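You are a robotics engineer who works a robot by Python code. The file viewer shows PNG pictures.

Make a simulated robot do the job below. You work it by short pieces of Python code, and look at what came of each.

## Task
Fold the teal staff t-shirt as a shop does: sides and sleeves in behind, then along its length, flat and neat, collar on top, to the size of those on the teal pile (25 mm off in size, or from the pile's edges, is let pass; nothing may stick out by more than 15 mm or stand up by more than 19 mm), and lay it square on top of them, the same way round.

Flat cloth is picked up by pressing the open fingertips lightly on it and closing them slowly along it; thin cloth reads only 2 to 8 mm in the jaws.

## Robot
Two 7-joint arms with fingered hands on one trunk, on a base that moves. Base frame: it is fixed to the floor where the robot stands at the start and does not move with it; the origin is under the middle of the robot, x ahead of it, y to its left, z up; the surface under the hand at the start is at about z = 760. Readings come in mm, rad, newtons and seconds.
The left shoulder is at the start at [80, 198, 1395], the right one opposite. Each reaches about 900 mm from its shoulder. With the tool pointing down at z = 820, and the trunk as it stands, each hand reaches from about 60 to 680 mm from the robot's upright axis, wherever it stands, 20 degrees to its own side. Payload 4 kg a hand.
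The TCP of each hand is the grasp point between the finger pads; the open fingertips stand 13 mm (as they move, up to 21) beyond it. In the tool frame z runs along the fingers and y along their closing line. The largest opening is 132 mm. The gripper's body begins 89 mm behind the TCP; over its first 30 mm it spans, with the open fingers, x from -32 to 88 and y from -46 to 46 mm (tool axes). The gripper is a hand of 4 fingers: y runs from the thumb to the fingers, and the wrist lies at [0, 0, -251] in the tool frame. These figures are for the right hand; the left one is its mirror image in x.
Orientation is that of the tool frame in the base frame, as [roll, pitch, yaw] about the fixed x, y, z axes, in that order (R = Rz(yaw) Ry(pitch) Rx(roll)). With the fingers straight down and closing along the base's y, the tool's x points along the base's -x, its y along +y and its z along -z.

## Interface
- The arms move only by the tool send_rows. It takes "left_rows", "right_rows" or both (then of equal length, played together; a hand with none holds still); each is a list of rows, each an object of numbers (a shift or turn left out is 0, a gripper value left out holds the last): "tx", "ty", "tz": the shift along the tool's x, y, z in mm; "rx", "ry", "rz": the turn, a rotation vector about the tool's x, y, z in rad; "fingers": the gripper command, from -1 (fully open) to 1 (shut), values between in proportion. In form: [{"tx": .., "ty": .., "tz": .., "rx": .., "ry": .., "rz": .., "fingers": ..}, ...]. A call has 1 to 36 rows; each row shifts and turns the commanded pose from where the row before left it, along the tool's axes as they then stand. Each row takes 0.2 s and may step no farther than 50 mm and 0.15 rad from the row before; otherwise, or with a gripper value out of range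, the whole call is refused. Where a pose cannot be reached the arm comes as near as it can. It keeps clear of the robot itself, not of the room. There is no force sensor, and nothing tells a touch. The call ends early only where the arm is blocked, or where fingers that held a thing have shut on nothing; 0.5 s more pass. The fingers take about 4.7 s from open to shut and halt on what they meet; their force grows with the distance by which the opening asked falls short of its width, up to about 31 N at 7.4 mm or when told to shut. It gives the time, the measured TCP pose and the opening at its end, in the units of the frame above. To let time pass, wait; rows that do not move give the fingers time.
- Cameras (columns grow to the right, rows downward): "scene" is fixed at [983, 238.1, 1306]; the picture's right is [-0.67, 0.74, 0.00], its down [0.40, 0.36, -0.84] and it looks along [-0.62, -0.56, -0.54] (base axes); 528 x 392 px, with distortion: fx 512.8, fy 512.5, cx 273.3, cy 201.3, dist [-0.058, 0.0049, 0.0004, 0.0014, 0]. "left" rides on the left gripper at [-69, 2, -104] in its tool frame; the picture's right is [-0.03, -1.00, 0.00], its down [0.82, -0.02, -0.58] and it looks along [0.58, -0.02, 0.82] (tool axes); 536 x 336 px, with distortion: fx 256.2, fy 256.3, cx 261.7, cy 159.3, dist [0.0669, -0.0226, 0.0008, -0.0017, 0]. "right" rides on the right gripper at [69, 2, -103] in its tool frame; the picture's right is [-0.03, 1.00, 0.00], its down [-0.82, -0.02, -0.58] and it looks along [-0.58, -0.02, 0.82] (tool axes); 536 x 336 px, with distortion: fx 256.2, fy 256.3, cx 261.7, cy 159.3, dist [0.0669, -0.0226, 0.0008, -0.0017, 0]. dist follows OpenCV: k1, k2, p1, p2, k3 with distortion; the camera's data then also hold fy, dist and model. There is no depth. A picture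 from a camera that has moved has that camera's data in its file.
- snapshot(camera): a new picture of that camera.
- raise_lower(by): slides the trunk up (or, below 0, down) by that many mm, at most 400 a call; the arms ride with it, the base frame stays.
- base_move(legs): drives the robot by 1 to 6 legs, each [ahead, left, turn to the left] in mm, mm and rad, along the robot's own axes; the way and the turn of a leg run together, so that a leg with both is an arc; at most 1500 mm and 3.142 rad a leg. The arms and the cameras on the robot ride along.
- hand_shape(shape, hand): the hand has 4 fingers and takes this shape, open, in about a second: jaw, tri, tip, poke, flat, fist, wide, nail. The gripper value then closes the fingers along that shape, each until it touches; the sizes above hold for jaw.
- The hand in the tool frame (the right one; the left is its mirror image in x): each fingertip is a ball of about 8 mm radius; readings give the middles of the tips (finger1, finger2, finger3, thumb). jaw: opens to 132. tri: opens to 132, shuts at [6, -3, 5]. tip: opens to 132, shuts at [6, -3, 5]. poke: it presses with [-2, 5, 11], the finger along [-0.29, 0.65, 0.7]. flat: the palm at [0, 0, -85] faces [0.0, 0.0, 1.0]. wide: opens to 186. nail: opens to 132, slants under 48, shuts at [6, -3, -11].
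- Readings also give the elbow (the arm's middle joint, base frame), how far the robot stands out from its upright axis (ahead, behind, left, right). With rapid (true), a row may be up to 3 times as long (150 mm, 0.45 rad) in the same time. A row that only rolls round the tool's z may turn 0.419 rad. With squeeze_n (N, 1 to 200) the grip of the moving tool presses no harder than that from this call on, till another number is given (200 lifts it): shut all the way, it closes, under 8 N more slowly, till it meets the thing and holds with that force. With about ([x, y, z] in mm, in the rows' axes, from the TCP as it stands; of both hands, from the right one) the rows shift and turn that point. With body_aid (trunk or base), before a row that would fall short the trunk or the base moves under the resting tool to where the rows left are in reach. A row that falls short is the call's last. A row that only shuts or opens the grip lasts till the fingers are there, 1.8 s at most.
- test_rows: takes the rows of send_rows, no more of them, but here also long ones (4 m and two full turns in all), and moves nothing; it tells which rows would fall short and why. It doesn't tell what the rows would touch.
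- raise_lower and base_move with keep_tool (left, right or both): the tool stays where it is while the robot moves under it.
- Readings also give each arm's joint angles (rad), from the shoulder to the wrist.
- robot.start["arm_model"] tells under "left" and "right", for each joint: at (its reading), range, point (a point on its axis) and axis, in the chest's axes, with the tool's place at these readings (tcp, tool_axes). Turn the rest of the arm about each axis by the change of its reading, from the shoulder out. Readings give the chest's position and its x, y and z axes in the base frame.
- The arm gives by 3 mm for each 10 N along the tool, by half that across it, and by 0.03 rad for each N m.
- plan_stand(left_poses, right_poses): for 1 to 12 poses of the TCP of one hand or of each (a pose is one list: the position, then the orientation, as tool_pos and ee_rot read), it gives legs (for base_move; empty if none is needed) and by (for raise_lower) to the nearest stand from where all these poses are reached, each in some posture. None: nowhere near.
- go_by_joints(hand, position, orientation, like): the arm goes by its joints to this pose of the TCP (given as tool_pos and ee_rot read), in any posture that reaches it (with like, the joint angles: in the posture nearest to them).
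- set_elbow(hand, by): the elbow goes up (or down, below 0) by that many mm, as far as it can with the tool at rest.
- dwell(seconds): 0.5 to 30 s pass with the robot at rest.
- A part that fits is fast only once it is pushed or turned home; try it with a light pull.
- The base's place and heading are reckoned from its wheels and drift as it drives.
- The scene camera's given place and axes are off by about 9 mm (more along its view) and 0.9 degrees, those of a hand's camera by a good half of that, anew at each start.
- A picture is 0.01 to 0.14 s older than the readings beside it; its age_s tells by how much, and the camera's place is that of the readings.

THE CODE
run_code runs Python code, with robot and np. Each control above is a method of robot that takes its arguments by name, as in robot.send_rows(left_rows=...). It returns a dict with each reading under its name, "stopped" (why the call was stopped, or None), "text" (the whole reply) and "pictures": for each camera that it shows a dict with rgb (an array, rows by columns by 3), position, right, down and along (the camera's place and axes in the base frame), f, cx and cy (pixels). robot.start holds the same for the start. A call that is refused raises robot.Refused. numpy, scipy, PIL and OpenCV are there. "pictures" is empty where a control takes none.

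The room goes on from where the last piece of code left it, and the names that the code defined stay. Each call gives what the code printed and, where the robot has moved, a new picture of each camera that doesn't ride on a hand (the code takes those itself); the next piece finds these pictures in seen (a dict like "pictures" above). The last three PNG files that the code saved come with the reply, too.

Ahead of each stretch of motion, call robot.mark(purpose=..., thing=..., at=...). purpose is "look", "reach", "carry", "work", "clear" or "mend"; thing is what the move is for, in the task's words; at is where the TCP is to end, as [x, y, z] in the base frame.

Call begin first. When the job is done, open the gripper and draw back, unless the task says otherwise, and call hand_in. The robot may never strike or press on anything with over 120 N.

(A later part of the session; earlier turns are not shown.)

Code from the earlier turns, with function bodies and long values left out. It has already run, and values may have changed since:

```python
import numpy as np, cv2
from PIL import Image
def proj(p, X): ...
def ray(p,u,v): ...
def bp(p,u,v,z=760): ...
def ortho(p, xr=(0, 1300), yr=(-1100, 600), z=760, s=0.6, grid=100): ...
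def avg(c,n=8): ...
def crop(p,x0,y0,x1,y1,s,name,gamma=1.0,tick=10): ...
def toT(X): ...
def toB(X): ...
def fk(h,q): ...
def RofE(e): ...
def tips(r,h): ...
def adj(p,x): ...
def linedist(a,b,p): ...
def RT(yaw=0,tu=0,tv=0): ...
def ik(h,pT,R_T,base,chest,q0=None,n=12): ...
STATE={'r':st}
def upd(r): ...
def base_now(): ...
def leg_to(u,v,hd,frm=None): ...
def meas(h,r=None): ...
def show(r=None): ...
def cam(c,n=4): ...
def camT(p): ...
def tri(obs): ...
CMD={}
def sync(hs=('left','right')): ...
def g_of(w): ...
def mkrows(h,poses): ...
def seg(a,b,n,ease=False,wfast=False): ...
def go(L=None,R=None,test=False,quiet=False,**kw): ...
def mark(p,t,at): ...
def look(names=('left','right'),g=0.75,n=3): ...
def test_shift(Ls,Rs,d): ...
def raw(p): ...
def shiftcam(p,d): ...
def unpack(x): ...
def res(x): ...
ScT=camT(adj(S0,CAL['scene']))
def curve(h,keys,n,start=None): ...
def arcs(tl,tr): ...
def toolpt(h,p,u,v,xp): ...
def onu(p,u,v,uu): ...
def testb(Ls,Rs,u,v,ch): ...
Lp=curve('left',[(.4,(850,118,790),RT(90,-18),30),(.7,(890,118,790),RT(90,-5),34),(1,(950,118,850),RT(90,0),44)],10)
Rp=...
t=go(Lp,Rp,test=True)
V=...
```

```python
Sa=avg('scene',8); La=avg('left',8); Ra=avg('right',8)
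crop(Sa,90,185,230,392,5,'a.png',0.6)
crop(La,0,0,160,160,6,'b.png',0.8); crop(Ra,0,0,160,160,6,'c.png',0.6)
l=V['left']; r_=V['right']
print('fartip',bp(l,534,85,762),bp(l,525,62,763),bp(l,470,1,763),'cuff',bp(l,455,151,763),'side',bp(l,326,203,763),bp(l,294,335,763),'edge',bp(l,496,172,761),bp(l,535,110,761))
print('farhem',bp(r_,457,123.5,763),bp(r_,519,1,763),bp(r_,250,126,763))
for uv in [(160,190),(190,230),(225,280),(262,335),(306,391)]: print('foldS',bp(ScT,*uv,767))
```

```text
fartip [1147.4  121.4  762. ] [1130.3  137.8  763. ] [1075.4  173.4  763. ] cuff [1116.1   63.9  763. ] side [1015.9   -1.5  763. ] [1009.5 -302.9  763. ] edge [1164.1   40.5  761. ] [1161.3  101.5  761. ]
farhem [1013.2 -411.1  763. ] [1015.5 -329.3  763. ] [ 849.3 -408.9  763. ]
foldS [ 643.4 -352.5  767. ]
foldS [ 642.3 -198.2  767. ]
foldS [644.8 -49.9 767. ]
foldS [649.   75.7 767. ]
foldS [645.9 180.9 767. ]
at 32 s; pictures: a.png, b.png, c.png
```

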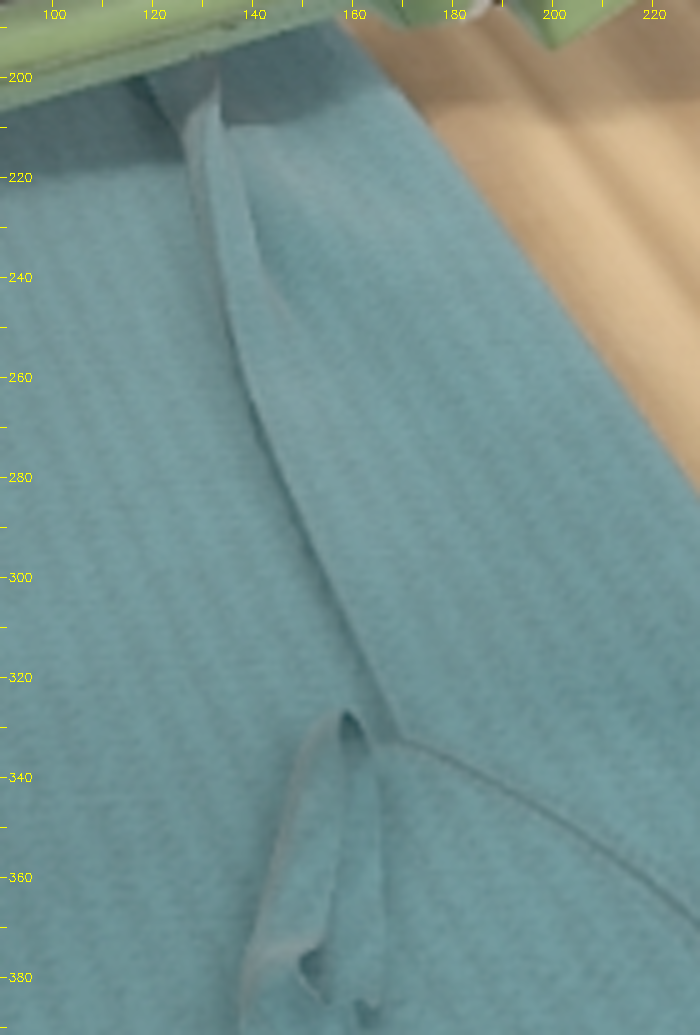

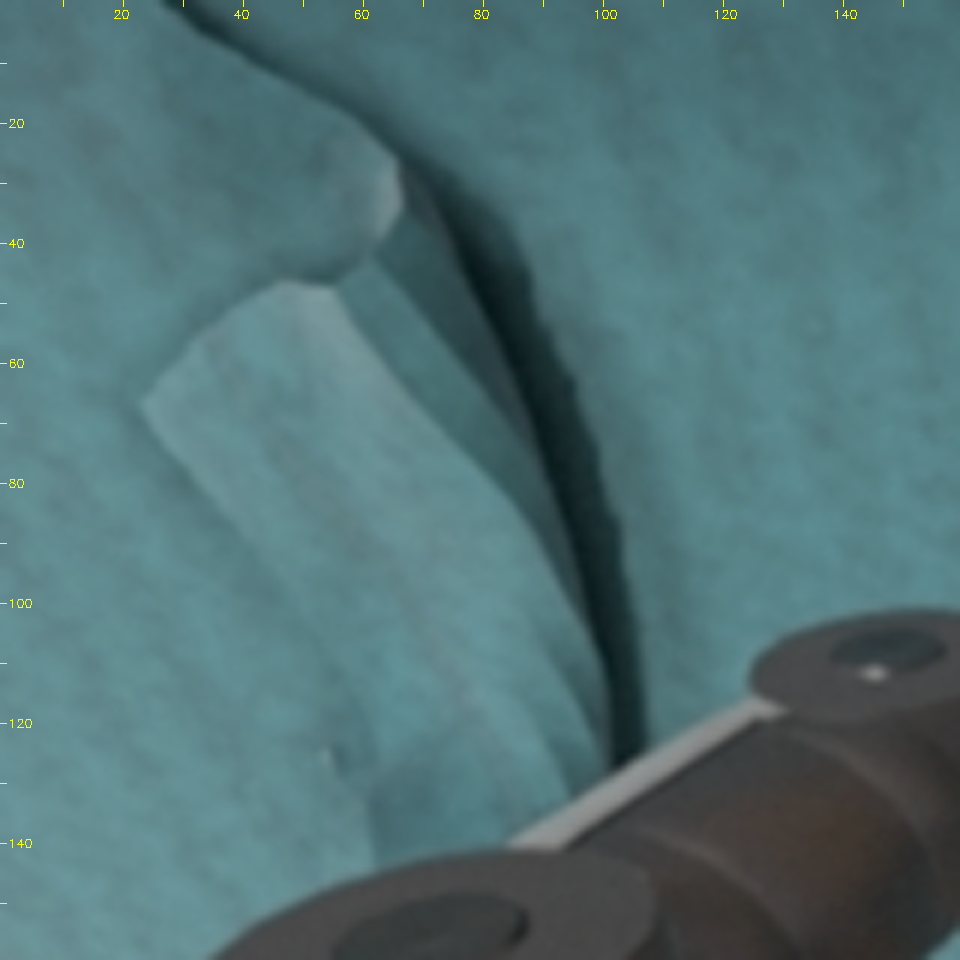

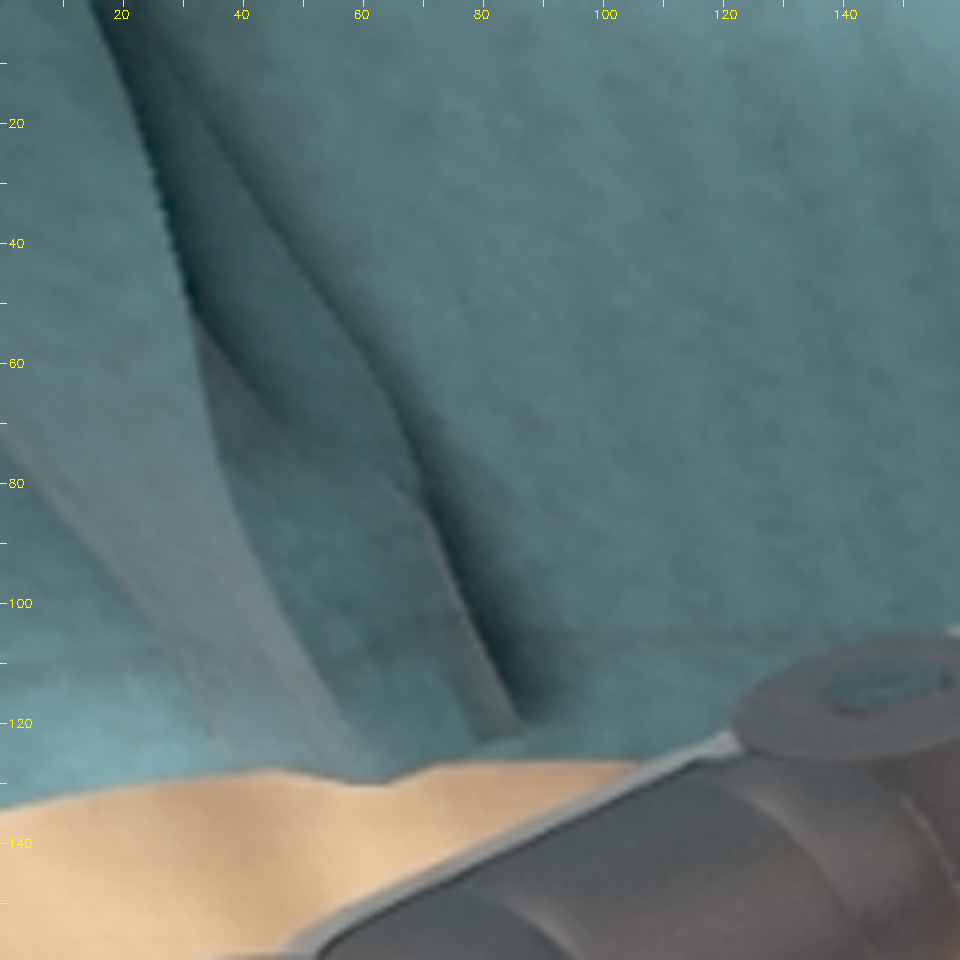

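```python
print('pile neck now',bp(r_,286,231,780),bp(r_,287,307,778),' scene:',bp(ScT,19.5,180,780),bp(ScT,9,152,778))
print('cuff tip',bp(l,23,66,768),'edge',bp(l,62,130,768),'loop',bp(l,55,47,776),bp(l,66,28,772),bp(l,101,115,772),'sh edge',bp(l,28,1,766))
print('hem ridge',bp(r_,62,129,775),bp(r_,31,51,775),bp(r_,16,1,775),'corner',bp(r_,86,120,768),bp(r_,35,22,765))
for uv in [(159,327),(165,365),(151,376),(139,376),(169,332)]: print(bp(ScT,*uv,772))
o=ortho(l,(700,1180),(-100,200),766,2,50); o2=ortho(r_,(660,1060),(-500,-200),766,2,50)
Image.fromarray(o).save('a.png'); Image.fromarray(o2).save('b.png')
```

```text
pile neck now [ 880.6 -519.   780. ] [ 886.5 -675.2  778. ]  scene: [ 883.8 -514.7  780. ] [ 889.1 -664.   778. ]
cuff tip [785.6 130.  768. ] edge [790.2  81.  768. ] loop [817.8 144.7 776. ] [826.4 155.1 772. ] [827.1  96.8 772. ] sh edge [806.2 168.1 766. ]
hem ridge [ 709.8 -402.6  775. ] [ 717.2 -347.9  775. ] [ 723.3 -321.6  775. ] corner [ 724.9 -398.9  768. ] [ 720.5 -333.4  765. ]
[766.7  -3.2 772. ]
[781.9  62.4 772. ]
[803.  70. 772.]
[816.1  62.6 772. ]
[757.9  12.3 772. ]
at 32 s; pictures: a.png, b.png
```

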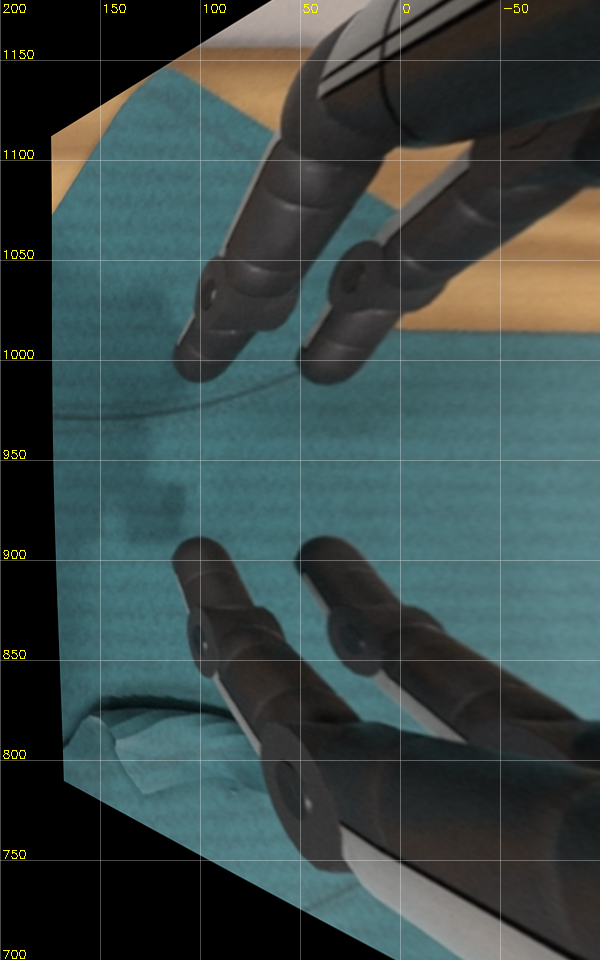

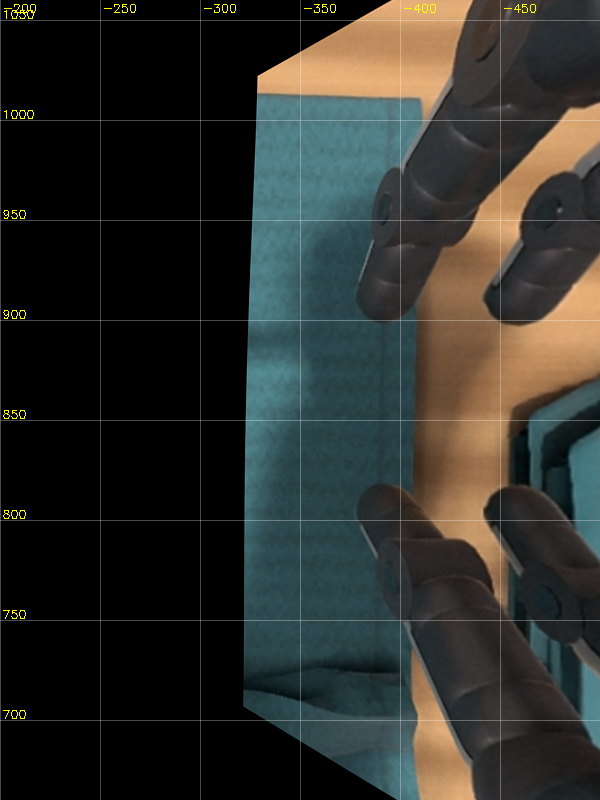

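```python
mark('work','smooth the near cuff and hem corner flat',(778,108,777))
Lp=curve('left',[(.7,(785,108,815),RT(90),20),(1,(778,108,777.5),RT(90),20)],9)
Rp=curve('right',[(.7,(700,-372,815),RT(-90),26),(1,(693,-372,776.5),RT(-90),26)],9)
t=go(Lp,Rp,test=True)
if 'every row' in t['text']:
    go(Lp,Rp); V=look()
```

```text
every row is in reach
left fingertips at the last pose, as now bent (base frame): [[751.0, -102.0, 773.0], [740.0, -136.0, 772.0], [797.0, -154.0, 773.0], [808.0, -118.0, 773.0]]
right fingertips at the last pose, as now bent (base frame): [[584.0, -552.0, 771.0], [573.0, -587.0, 772.0], [516.0, -569.0, 771.0], [528.0, -535.0, 771.0]]
t 33.8 stopped stopped in row 7 (right hand): the arm was blocked; the commanded pose is now the measured one base [426.8 -81.1  -0.1] chest 1395.1
  left [802.7 108.8 828.8] z [   0.    0. -100.] y [-100.    0.   -0.] w 16.0 tips [[-18.1, 3.6, -0.5], [17.6, 5.9, 1.1], [17.3, -5.1, 0.9], [-19.5, -9.4, 0.8]] q [-0.03, -0.614, 0.942, 1.264, 2.51, 1.936, -0.602]
  right [ 718.1 -373.1  829.3] z [   0.   -0. -100.] y [100.  -0.   0.] w 18.7 tips [[18.2, 6.5, 0.3], [-18.1, 6.9, -0.5], [-17.0, -6.7, 0.4], [18.1, -11.7, 2.4]] q [0.421, -0.771, 0.813, 1.557, 2.508, 1.948, 2.091]
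   err left [24.7  0.8 51.3] [ 0.2 -0.1 -0.2]
   err right [25.1 -1.1 52.8] [-0.  -0.1 -0.1]
STOPPED time_s: 33.8
left_tool_pos: [798.7, -134.8, 828.8]
left_ee_rot: [-3.14, 0.004, -1.876]
left_gripper_width: 16.0
left_shape: jaw
left_fingertips: [[-18.1, 3.6, -0.5], [17.6, 5.9, 1.1], [17.3, -5.1, 0.9], [-19.5, -9.4, 0.8]]
left_joint angles: [-0.03, -0.614, 0.942, 1.264, 2.51, 1.936, -0.602]
left_elbow: [507.0, -36.0, 1111.0]
right_tool_pos: [574.7, -569.8, 829.3]
right_ee_rot: [3.14, 0.0, 1.267]
right_gripper_width: 18.7
right_shape: jaw
right_fingertips: [[18.2, 6.5, 0.3], [-18.1, 6.9, -0.5], [-17.0, -6.7, 0.4], [18.1, -11.7, 2.4]]
right_joint angles: [0.421, -0.771, 0.813, 1.557, 2.508, 1.9
at 34 s; pictures: scene, left.png, right.png
```

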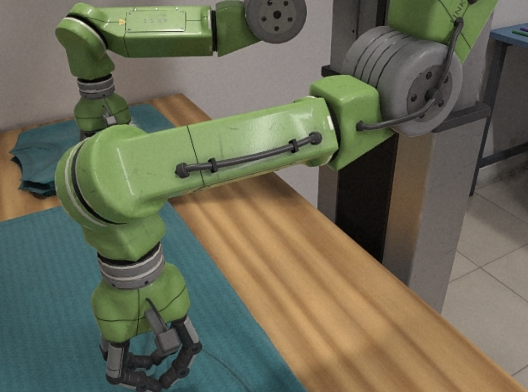

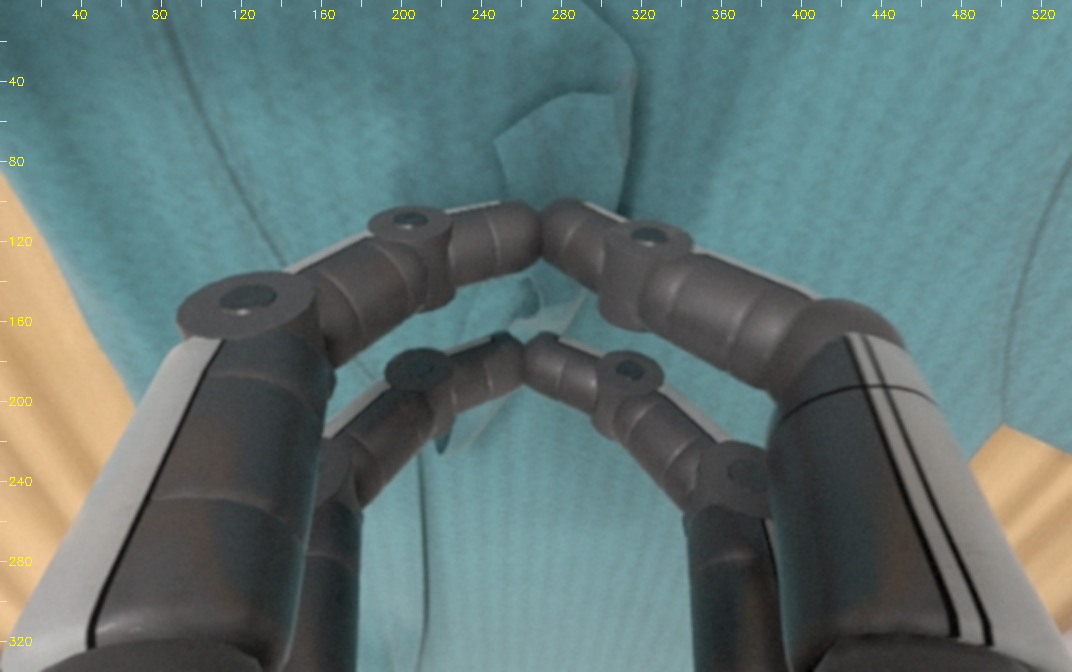

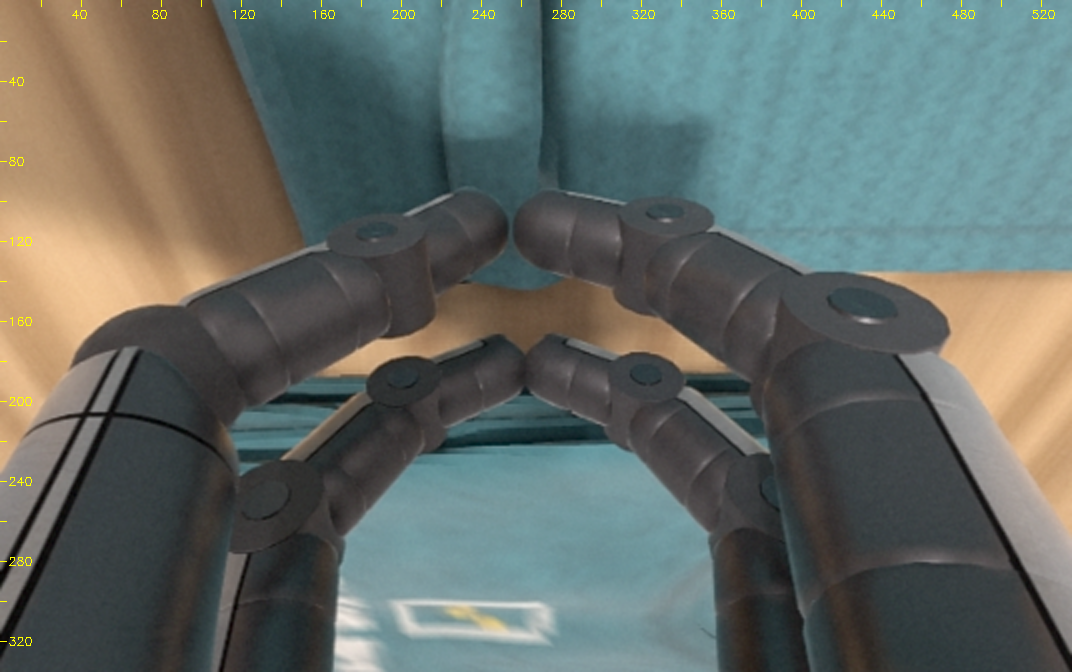

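```python
print(STATE['r']['right_elbow'],STATE['r']['stands out'])
sync()
l=V['left']; print('cuff tip',bp(l,247,69,768),bp(l,305,47,776),bp(l,316,30,772),bp(l,255,165,770))
Lp=curve('left',[(.6,(779,110,805),RT(90),26),(1,(776,110,777.5),RT(90),26)],8)
Lp=[(p,Rm,26) for p,Rm,w in Lp]
Rp=seg(CMD['right'],((900,-378,830),RT(-90),44),8,True,True)
t=go(Lp,Rp,test=True)
if 'every row' in t['text']:
    mark('work','smooth the near cuff flat',(776,110,777))
    go(Lp,Rp); V=look()
```

```text
[343.0, -367.0, 1109.0] [440.0, 280.0, 280.0, 350.0]
cuff tip [790.7 129.7 768. ] [824.  144.5 776. ] [829.7 152.5 772. ] [795.9  57.1 770. ]
every row is in reach
left fingertips at the last pose, as now bent (base frame): [[770.0, -106.0, 775.0], [758.0, -140.0, 776.0], [778.0, -146.0, 775.0], [790.0, -111.0, 775.0]]
right fingertips at the last pose, as now bent (base frame): [[764.0, -614.0, 828.0], [754.0, -649.0, 828.0], [729.0, -641.0, 828.0], [737.0, -606.0, 827.0]]
t 36.2 stopped None base [426.8 -81.   -0.1] chest 1395.3
  left [776.6 109.7 779.7] z [   0.    0. -100.] y [-100.    0.   -0.] w 26.5 tips [[-18.1, 21.2, 5.6], [18.4, 20.5, 4.9], [17.5, -19.3, 5.4], [-19.1, -20.0, 4.3]] q [-0.028, -0.618, 0.819, 1.26, 2.599, 1.751, -0.515]
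  right [ 899.9 -376.8  830.4] z [  -0.    0. -100.] y [100.   0.  -0.] w 43.5 tips [[17.9, 30.1, 5.1], [-17.6, 29.6, 4.6], [-18.4, -29.8, 4.7], [18.8, -30.3, 5.2]] q [0.244, -0.113, 0.672, 1.058, 2.492, 1.976, 2.25]
   err left [ 0.6 -0.3  2.2] [ 0.2 -0.2 -0.2]
   err right [-0.1  1.2  0.4] [0.1 0.1 0. ]
at 36 s; pictures: scene, left.png, right.png
```

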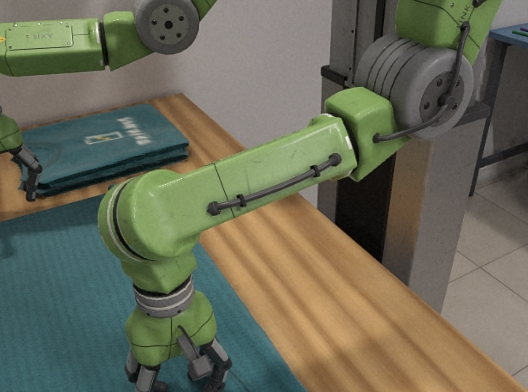

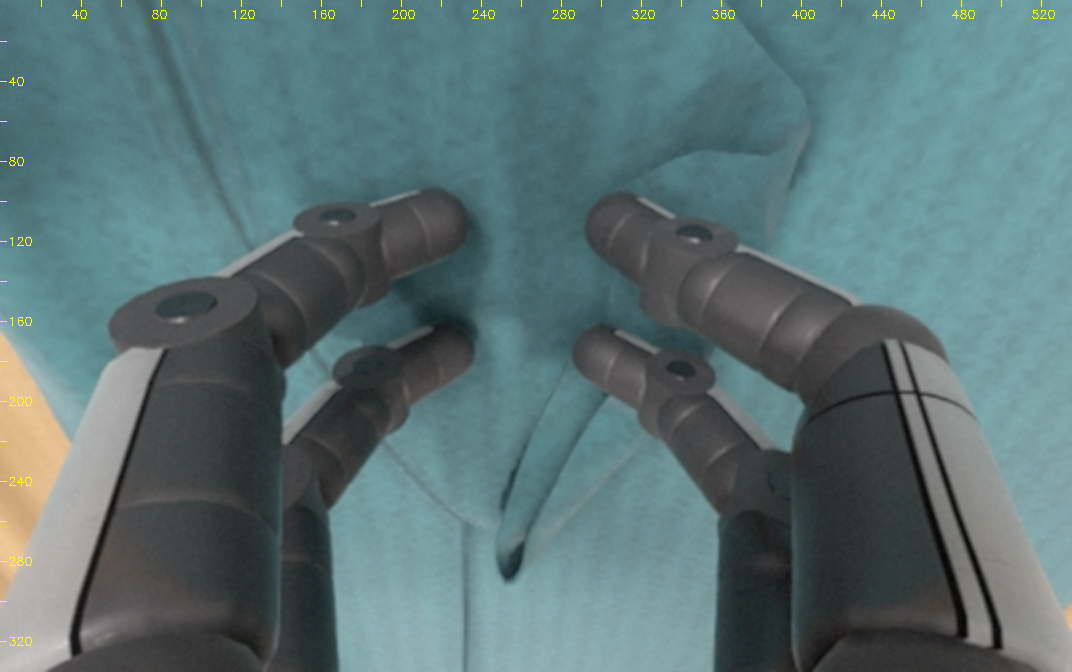

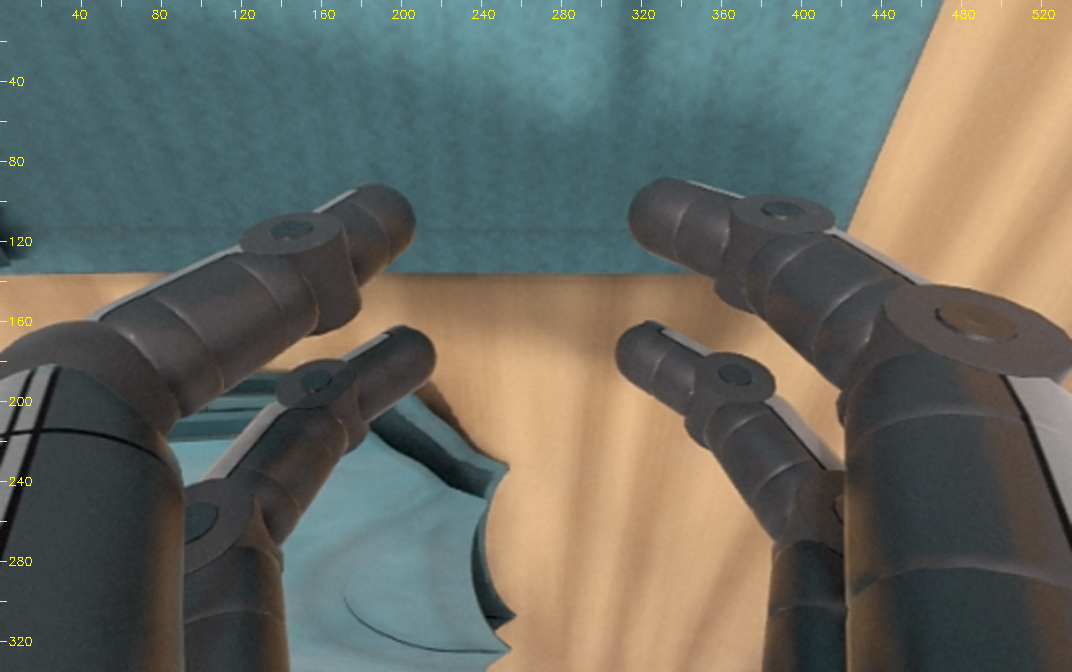

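```python
Lp=[((776,110,777.5),RT(90,2),26)]; Lp+=seg(Lp[0],((796,110,777.5),RT(90,1.2),66),8)
go(Lp); V=look(('left',))
```

```text
t 38.5 stopped None base [426.8 -81.1  -0.1] chest 1395.1
  left [795.9 110.  778.2] z [   3.    0. -100.] y [-100.    0.   -3.] w 42.2 tips [[-18.0, 20.4, 1.0], [18.1, 19.7, 1.1], [18.3, -19.8, 1.0], [-17.1, -25.8, 3.4]] q [-0.028, -0.562, 0.801, 1.225, 2.608, 1.728, -0.506]
  right [ 899.6 -376.9  830.6] z [  -0.    0. -100.] y [100.  -0.  -0.] w 43.5 tips [[17.9, 30.1, 5.1], [-17.6, 29.6, 4.6], [-18.4, -29.8, 4.7], [18.8, -30.3, 5.2]] q [0.246, -0.117, 0.672, 1.061, 2.494, 1.974, 2.25]
   err left [-0.1 -0.   0.7] [ 0.3 -0.3 -0.2]
   err right [-0.4  1.1  0.6] [ 0.   0.  -0.1]
at 39 s; pictures: scene, left.png
```

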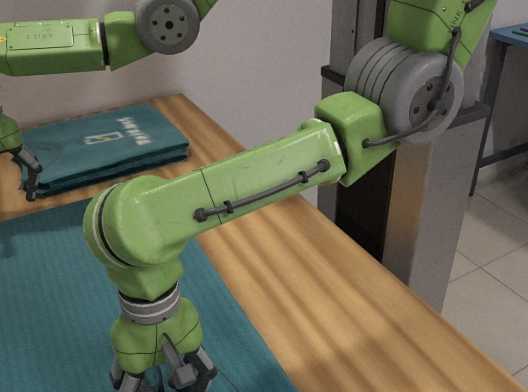

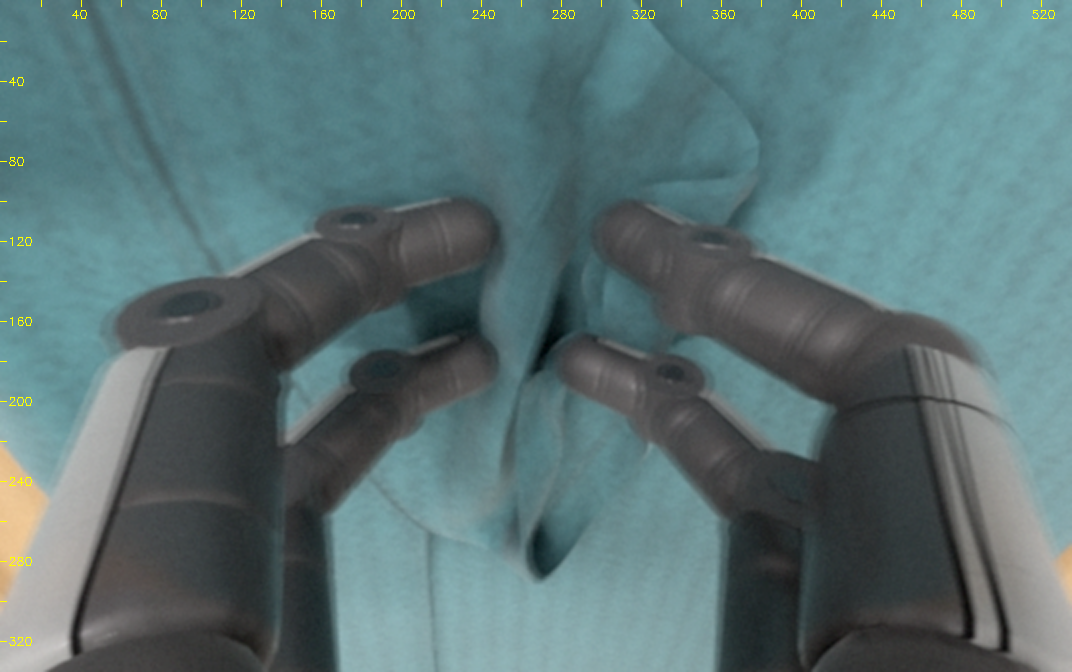

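```python
r=robot.snapshot(camera='left'); print(r['text'][:500]); 
V=look(('left',),n=2)
```

```text
taken
at 39 s; pictures: left.png
```

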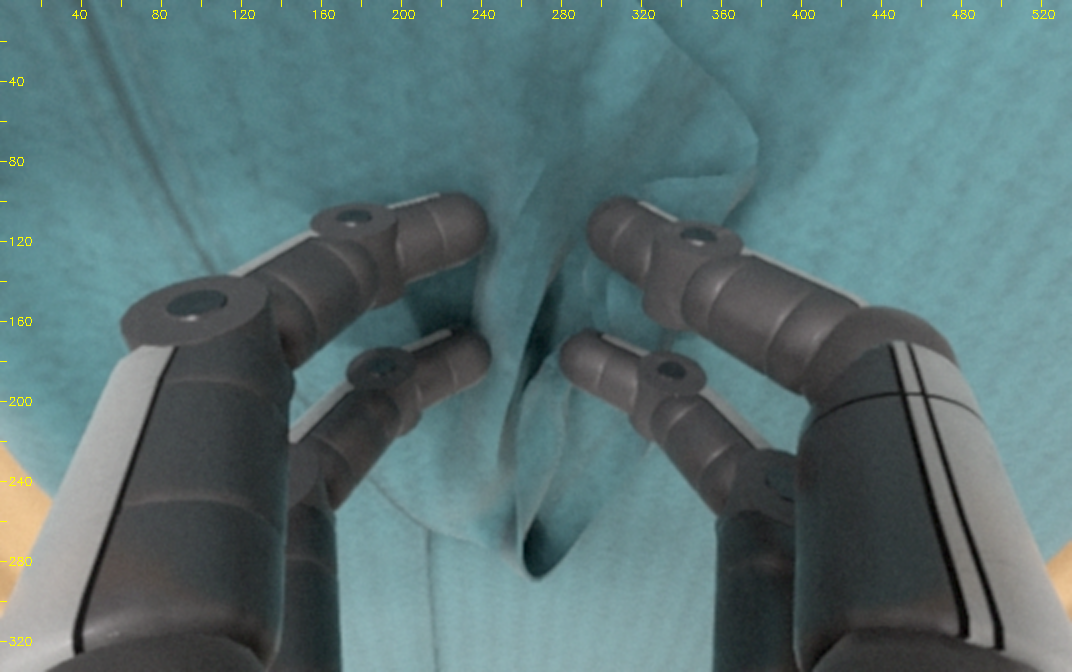

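```python
upd(robot.dwell(seconds=0.5)); show(); print(STATE['r']['text'][:400]); print(g_of(66), mkrows('left',[CMD['left']]))
V=look(('left',),n=1)
```

```text
t 39.6 stopped None base [426.8 -81.   -0.1] chest 1395.2
  left [795.9 110.  778.9] z [   3.    0. -100.] y [-100.    0.   -3.] w 25.8 tips [[-18.1, 17.1, 4.1], [17.4, 18.2, 5.4], [18.0, -18.0, 4.2], [-17.3, -20.3, 3.6]] q [-0.028, -0.564, 0.801, 1.229, 2.608, 1.726, -0.506]
  right [ 899.5 -377.   830.8] z [  -0.    0. -100.] y [100.  -0.  -0.] w 43.5 tips [[17.9, 30.1, 5.1], [-17.6, 29.6, 4.6], [-18.4, -29.8, 4.7], [18.8, -30.3, 5.2]] q [0.246, -0.117, 0.672, 1.061, 2.494, 1.976, 2.25]
time_s: 39.6
left_tool_pos: [792.6, -131.7, 778.9]
left_ee_rot: [-3.114, 0.003, -1.876]
left_gripper_width: 25.8
left_shape: jaw
left_fingertips: [[-18.1, 17.1, 4.1], [17.4, 18.2, 5.4], [18.0, -18.0, 4.2], [-17.3, -20.3, 3.6]]
left_joint angles: [-0.028, -0.564, 0.801, 1.229, 2.608, 1.726, -0.506]
left_elbow: [501.0, -33.0, 1099.0]
right_tool_pos: [746.7, -627.4, 830.8]
right_ee_rot: [3.142, 0.0, 
0.0 [{'tx': 0.0, 'ty': 0.0, 'tz': 0.0, 'rx': 0.0, 'ry': 0.0, 'rz': 0.0, 'fingers': 0.0}]
at 40 s; pictures: scene, left.png
```

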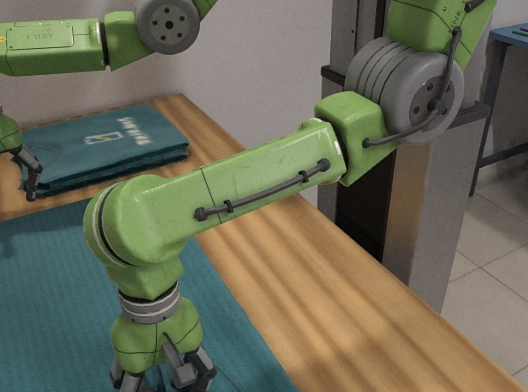

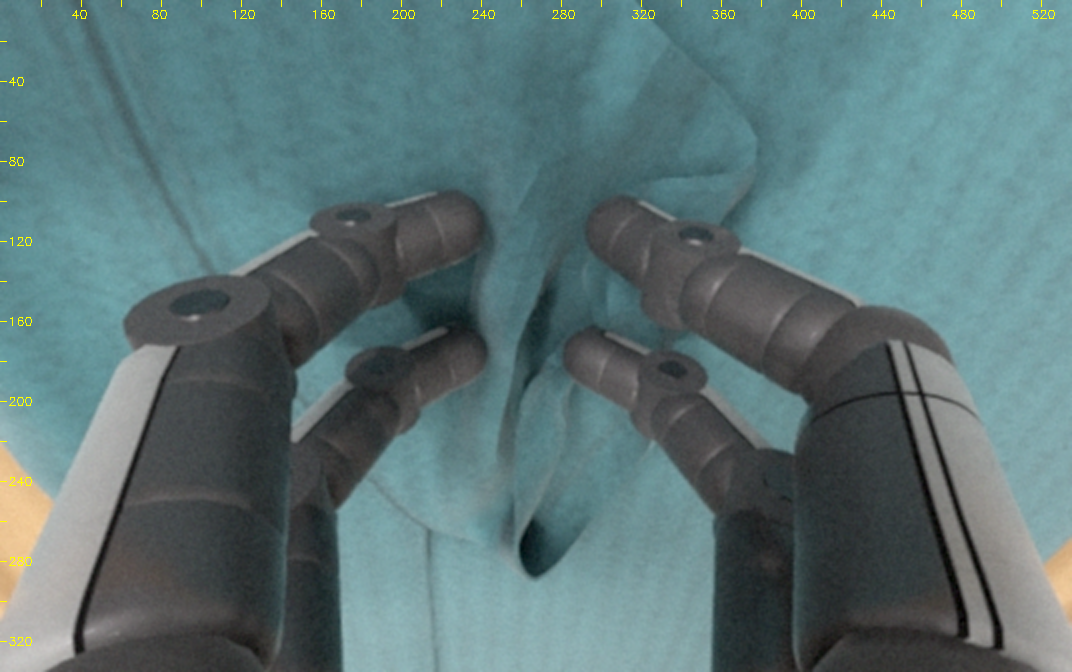

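```python
CMD['left']=(CMD['left'][0],CMD['left'][1],27)
Lp=seg(CMD['left'],((798,110,783.3),RT(90,-15),27),3); Lp+=seg(Lp[-1],((824,110,782.3),RT(90,-15),27),5)
go(Lp); V=look(('left',),n=2)
print('fold',bp(V['left'],1,222,767))
```

```text
t 41.7 stopped None base [426.8 -81.   -0.1] chest 1395.2
  left [823.4 109.3 784.4] z [-25.   0. -97.] y [-97.   0.  25.] w 28.9 tips [[-18.1, 21.3, 5.2], [18.1, 20.6, 5.2], [17.9, -22.3, 4.4], [-19.3, -21.3, 4.3]] q [-0.021, -0.213, 0.787, 0.845, 2.449, 2.061, -0.677]
  right [ 899.4 -377.   830.8] z [  -0.    0. -100.] y [100.  -0.  -0.] w 43.5 tips [[17.9, 30.1, 5.1], [-17.6, 29.6, 4.6], [-18.4, -29.8, 4.7], [18.8, -30.3, 5.2]] q [0.246, -0.117, 0.674, 1.061, 2.494, 1.976, 2.25]
   err left [-0.6 -0.7  2.1] [ 0.1 -0.3 -0.1]
   err right [-0.6  1.   0.8] [ 0.   0.  -0.1]
fold [539.7 -43.3 767. ]
at 42 s; pictures: scene, left.png
```

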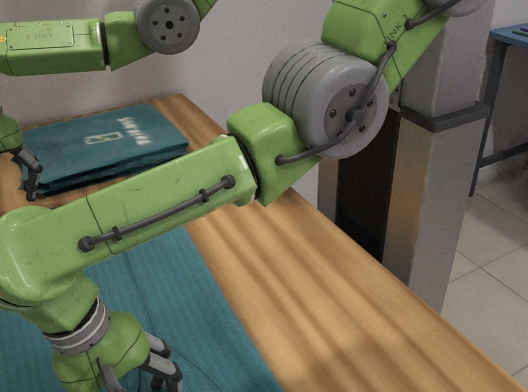

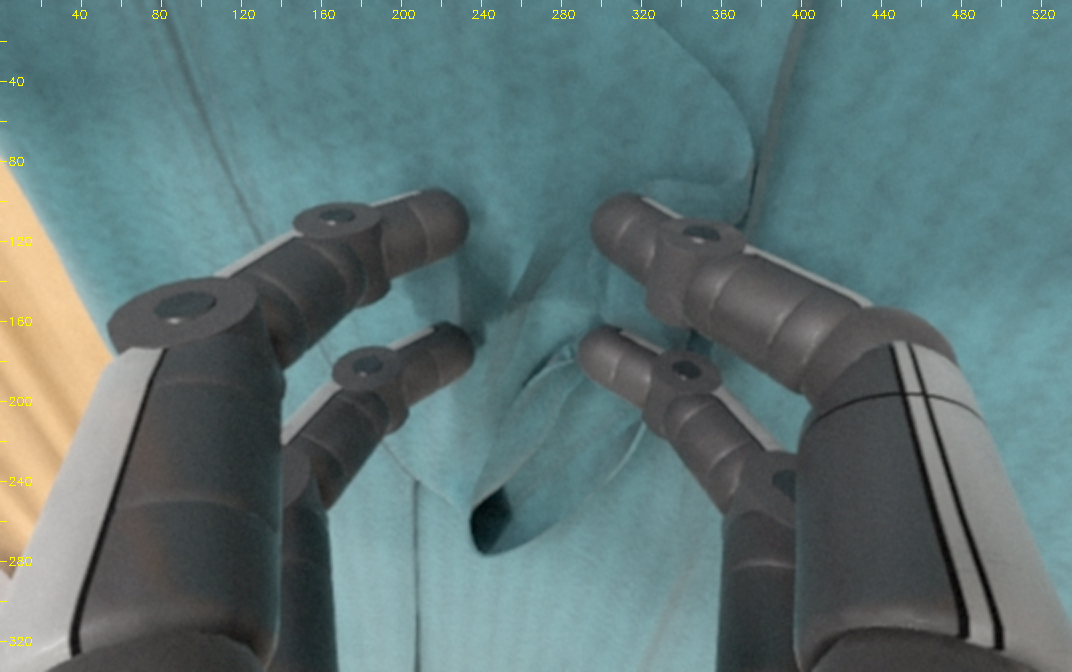

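```python
Sa=avg('scene',4); crop(Sa,60,200,330,392,4,'a.png',0.7)
def foldS(img,rows):
    im=img['rgb'].astype(float); out=[]
    for y in rows:
        d=im[y,:,0]-im[y,:,2]; xs=[x for x in range(100,400) if d[x-3:x].mean()<-8 and d[x+1:x+4].mean()>20 and d[x-1]<15<=d[x]]
        if xs: out.append(bp(ScT,xs[0]-0.5,y,767)[:2])
    return np.array(out)
print(foldS(Sa,range(230,392,20)).T)
print(bp(V['left'],1,83,767),bp(V['left'],55,178,767),'wrinkle',bp(V['left'],398,1,768),bp(V['left'],375,100,768),bp(V['left'],325,330,768),'tip',bp(V['left'],320,90,768))
```

```text
[[ 649.1  652.7  655.9  660.2  662.9  665.4  666.6  668.8  668.8]
 [-202.1 -139.6  -83.3  -33.1   13.4   55.8   95.5  131.5  166. ]]
[650.1 116.4 767. ] [649.3  40.2 767. ] wrinkle [865.8 169.8 768. ] [868.  133.9 768. ] [879.9 -80.3 768. ] tip [844.2 135.9 768. ]
at 42 s; pictures: a.png
```

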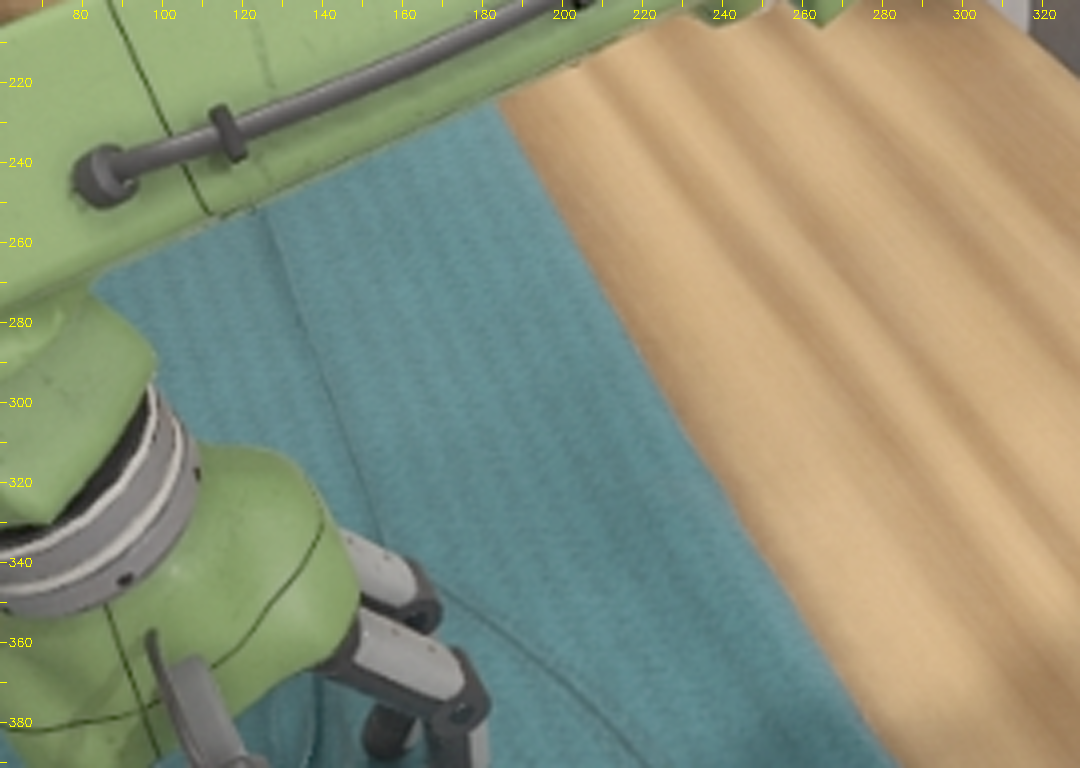

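```python
def testb(Ls,Rs,u=None,v=None,ch=None):
    b=base_now(); c0=STATE['r']['chest position'][2]
    u=b[0] if u is None else u; v=b[1] if v is None else v; ch=c0 if ch is None else ch
    print((round(u),round(v),round(ch)),end=' '); test_shift(Ls,Rs,(u-b[0],v-b[1],ch-c0))
Ls=[((830,110,830),RT(90,-10),44),((1000,110,840),RT(70),44),((1101,111,775),RT(60),44),((1120,111,775),RT(60),44),((1080,111,850),RT(65),0),((935,111,920),RT(90,10),0),((830,111,880),RT(110,20),0),((765,111,792),RT(120,25),0),((690,111,792),RT(120,5),0)]
Rs=[((900,-381,830),RT(-90),44),((980,-381,830),RT(-90),44),((980,-381,775),RT(-90),44),((965,-381,775),RT(-90),44),((960,-381,815),RT(-90),0),((915,-381,824),RT(-90,10),0),((880,-381,813),RT(-90,20),0),((850,-381,792),RT(-90,25),0),((770,-381,792),RT(-90,5),0)]
for ch in (1395,1340,1300,1260,1220): testb(Ls,Rs,ch=ch)
```

```text
(427, -81, 1395) [ 0.   0.  -0.2] ['left hand would fall short: row 3, 4, 5 (row 3: the arm is stretched; short by 54.0 mm and 0.07 rad; another posture of the arm reaches the last pose; with body_aid the robot looks for a place from which the rows are in reach)', 'right hand would fall short: row 8 (row 8: joint 5 at its end (1 is at the shoulder); short by 20.0 mm and 0.052 rad; another posture of the arm reaches the last pose; with body_aid the robot looks for a place from which the rows are in reach)']
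(427, -81, 1340) [  0.    0.  -55.2] ['left hand would fall short: row 3, 4, 5 (row 3: the arm is stretched; short by 26.0 mm and 0.035 rad; another posture of the arm reaches the last pose; with body_aid the robot looks for a place from which the rows are in reach)']
(427, -81, 1300) [  0.    0.  -95.2] ['left hand would fall short: row 3, 4 (row 3: the arm is stretched; short by 8.0 mm and 0.017 rad; another posture of the arm reaches the last pose; with body_aid the robot looks for a place from which the rows are in reach)']
(427, -81, 1260) [   0.     0.  -135.2] ['left hand would fall short: row 4 (row 4: the arm is stretched; short by 11.0 mm and 0.0 rad; another posture of the arm reaches the last pose; with body_aid the robot looks for a place from which the rows are in reach)']
(427, -81, 1220) [   0.     0.  -175.2] ['every row is in reach']
at 42 s; pictures: scene
```

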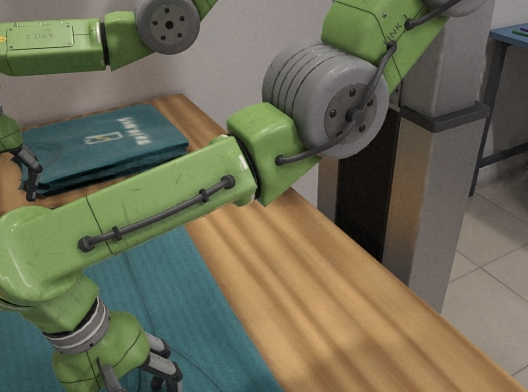

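```python
mark('reach','far sleeve and hem corner of the teal t-shirt',(1101,111,830))
Lp=curve('left',[(.3,(828,110,820),RT(90,-12),36),(1,(1000,110,850),RT(72),44)],8)
Rp=seg(CMD['right'],((978,-381,835),RT(-90),44),8,True)
go(Lp,Rp,quiet=True)
upd(robot.raise_lower(by=-175,keep_tool='both')); sync()
go(seg(CMD['left'],((1098,111,825),RT(60),44),5,True),seg(CMD['right'],((980,-381,825),RT(-90),44),5,True))
V=look(('left','right','scene'))
```

```text
t 49.6 stopped None base [426.8 -81.   -0.1] chest 1354.9
  left [1089.6  110.4  827.9] z [   0.   -0. -100.] y [-87.  48.  -0.] w 43.5 tips [[-17.3, 30.4, 4.7], [18.5, 29.5, 4.5], [17.7, -29.7, 4.5], [-19.5, -30.3, 5.1]] q [-0.01, 0.951, 0.03, 0.333, 2.686, 1.557, -0.956]
  right [ 979.9 -380.9  825.5] z [  -0.    0. -100.] y [100.  -0.  -0.] w 43.5 tips [[17.9, 30.1, 5.1], [-17.6, 29.6, 4.6], [-18.4, -29.8, 4.7], [18.8, -30.3, 5.2]] q [0.215, 0.222, 0.515, 0.909, 2.471, 2.018, 2.258]
   err left [-8.4 -0.6  2.9] [-0.1 -0.2  1. ]
   err right [-0.1  0.1  0.5] [ 0.   0.  -0.1]
at 50 s; pictures: scene, left.png, right.png, scene.png
```

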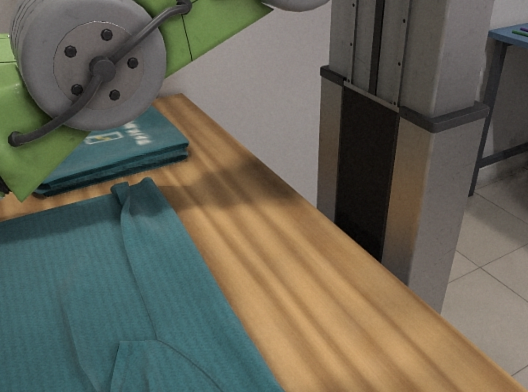

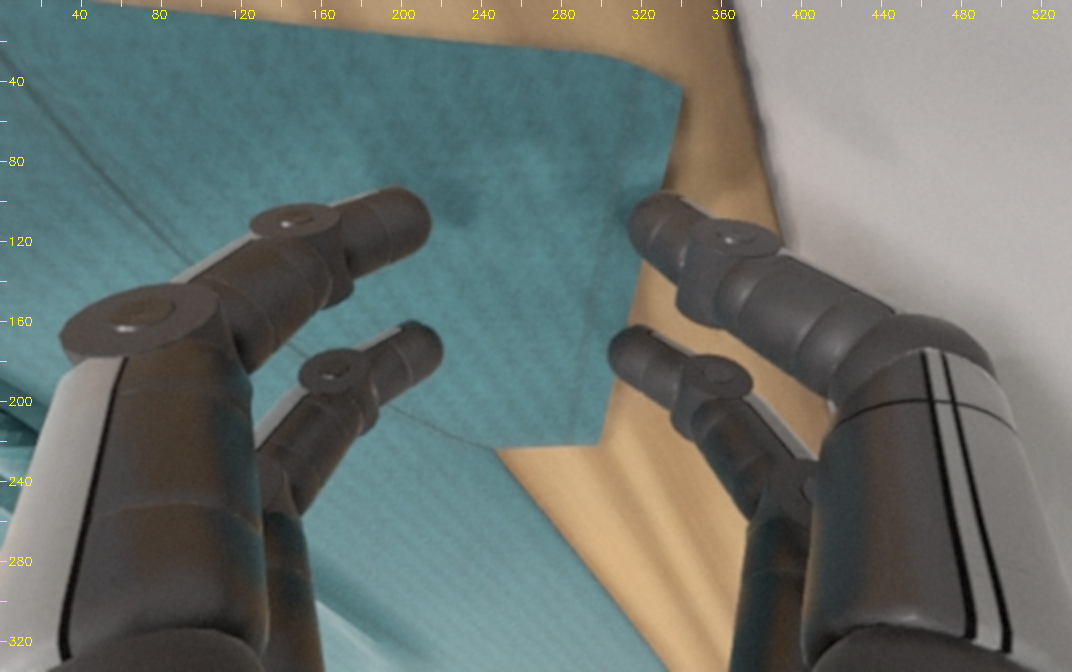

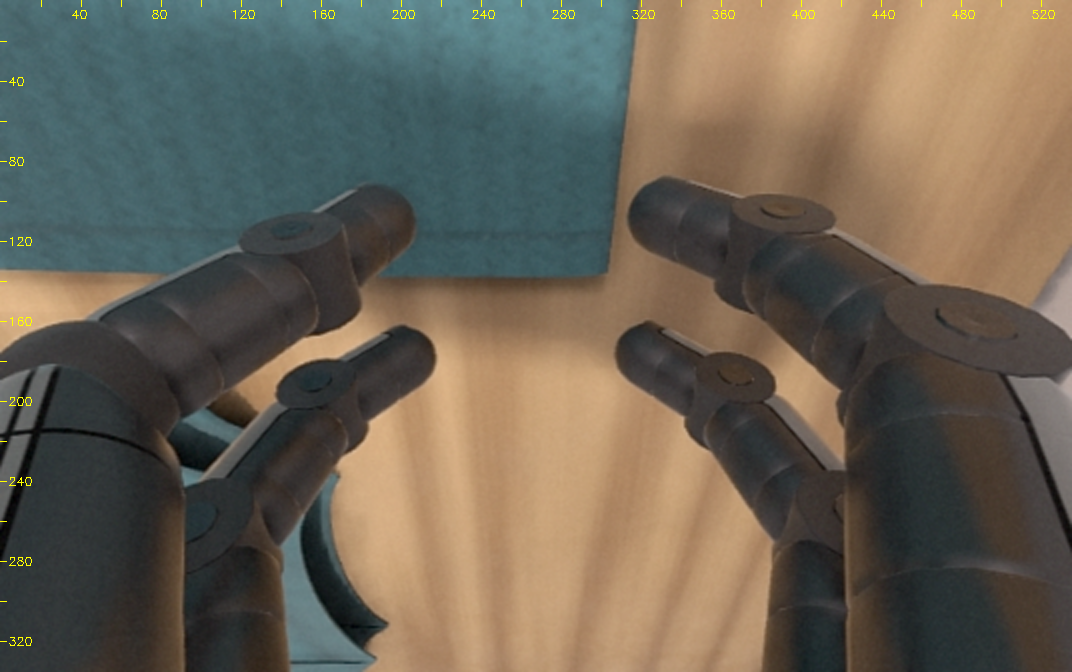

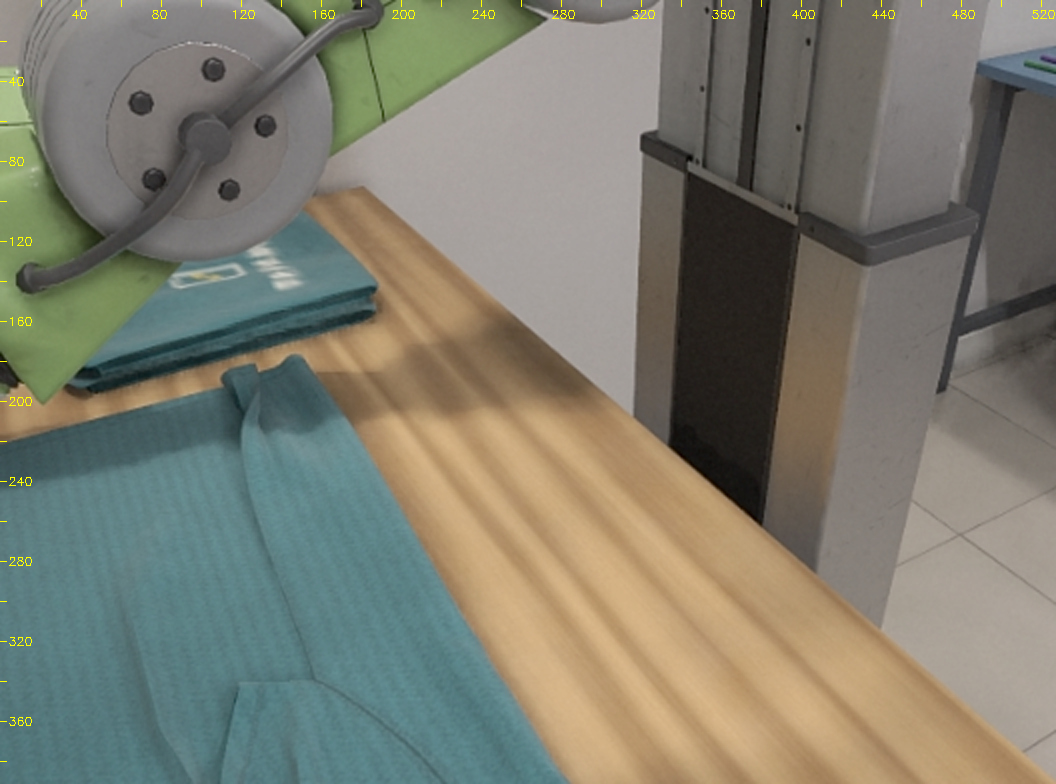

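```python
l=V['left']; r_=V['right']
print('tip',bp(l,340,44,763),bp(l,305,27,763),'cuff',bp(l,299,222,763),'pit',bp(l,247,224,763),'side',bp(l,335,335,763),'sh',bp(l,45,1,763),'edge',bp(l,368,1,761),bp(l,388,115,761))
print('hem',bp(r_,303,136.5,763),bp(r_,317,1,763),bp(r_,1,134,763))
r=upd(robot.raise_lower(by=-130,keep_tool='both')); show(); print(r['text'][:200], r['trunk travel left (down, up)'])
```

```text
tip [1146.1  119.4  763. ] [1131.1  137.7  763. ] cuff [1062.4  -15.4  763. ] pit [1016.9    5.4  763. ] side [1013.3 -263.3  763. ] sh [1011.   213.2  763. ] edge [1166.5  132.5  761. ] [1162.1   57.4  761. ]
hem [1009.7 -411.6  763. ] [1011.1 -329.4  763. ] [ 800.  -405.2  763. ]
t 52.3 stopped None base [426.8 -81.1  -0.1] chest 1323.4
  left [1089.2  110.5  828.8] z [   0.   -0. -100.] y [-87.  48.  -0.] w 43.5 tips [[-17.3, 30.4, 4.7], [18.5, 29.5, 4.5], [17.7, -29.7, 4.5], [-19.5, -30.3, 5.1]] q [-0.01, 0.808, 0.152, 0.538, 2.581, 1.799, -1.059]
  right [ 980.4 -380.9  826. ] z [  -0.    0. -100.] y [100.  -0.  -0.] w 43.5 tips [[17.9, 30.1, 5.1], [-17.6, 29.6, 4.6], [-18.4, -29.8, 4.7], [18.8, -30.3, 5.2]] q [0.215, 0.232, 0.497, 1.026, 2.377, 2.182, 2.164]
time_s: 52.3
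left_tool_pos: [1072.8, -218.4, 828.8]
left_ee_rot: [-3.138, 0.0, -2.379]
left_gripper_width: 43.5
left_shape: jaw
left_fingertips: [[-17.3, 30.4, 4.7], [18.5, 29.5, 4.5], [17.7, -29.7, 4 [-733.0, 107.0]
at 52 s; pictures: scene
```

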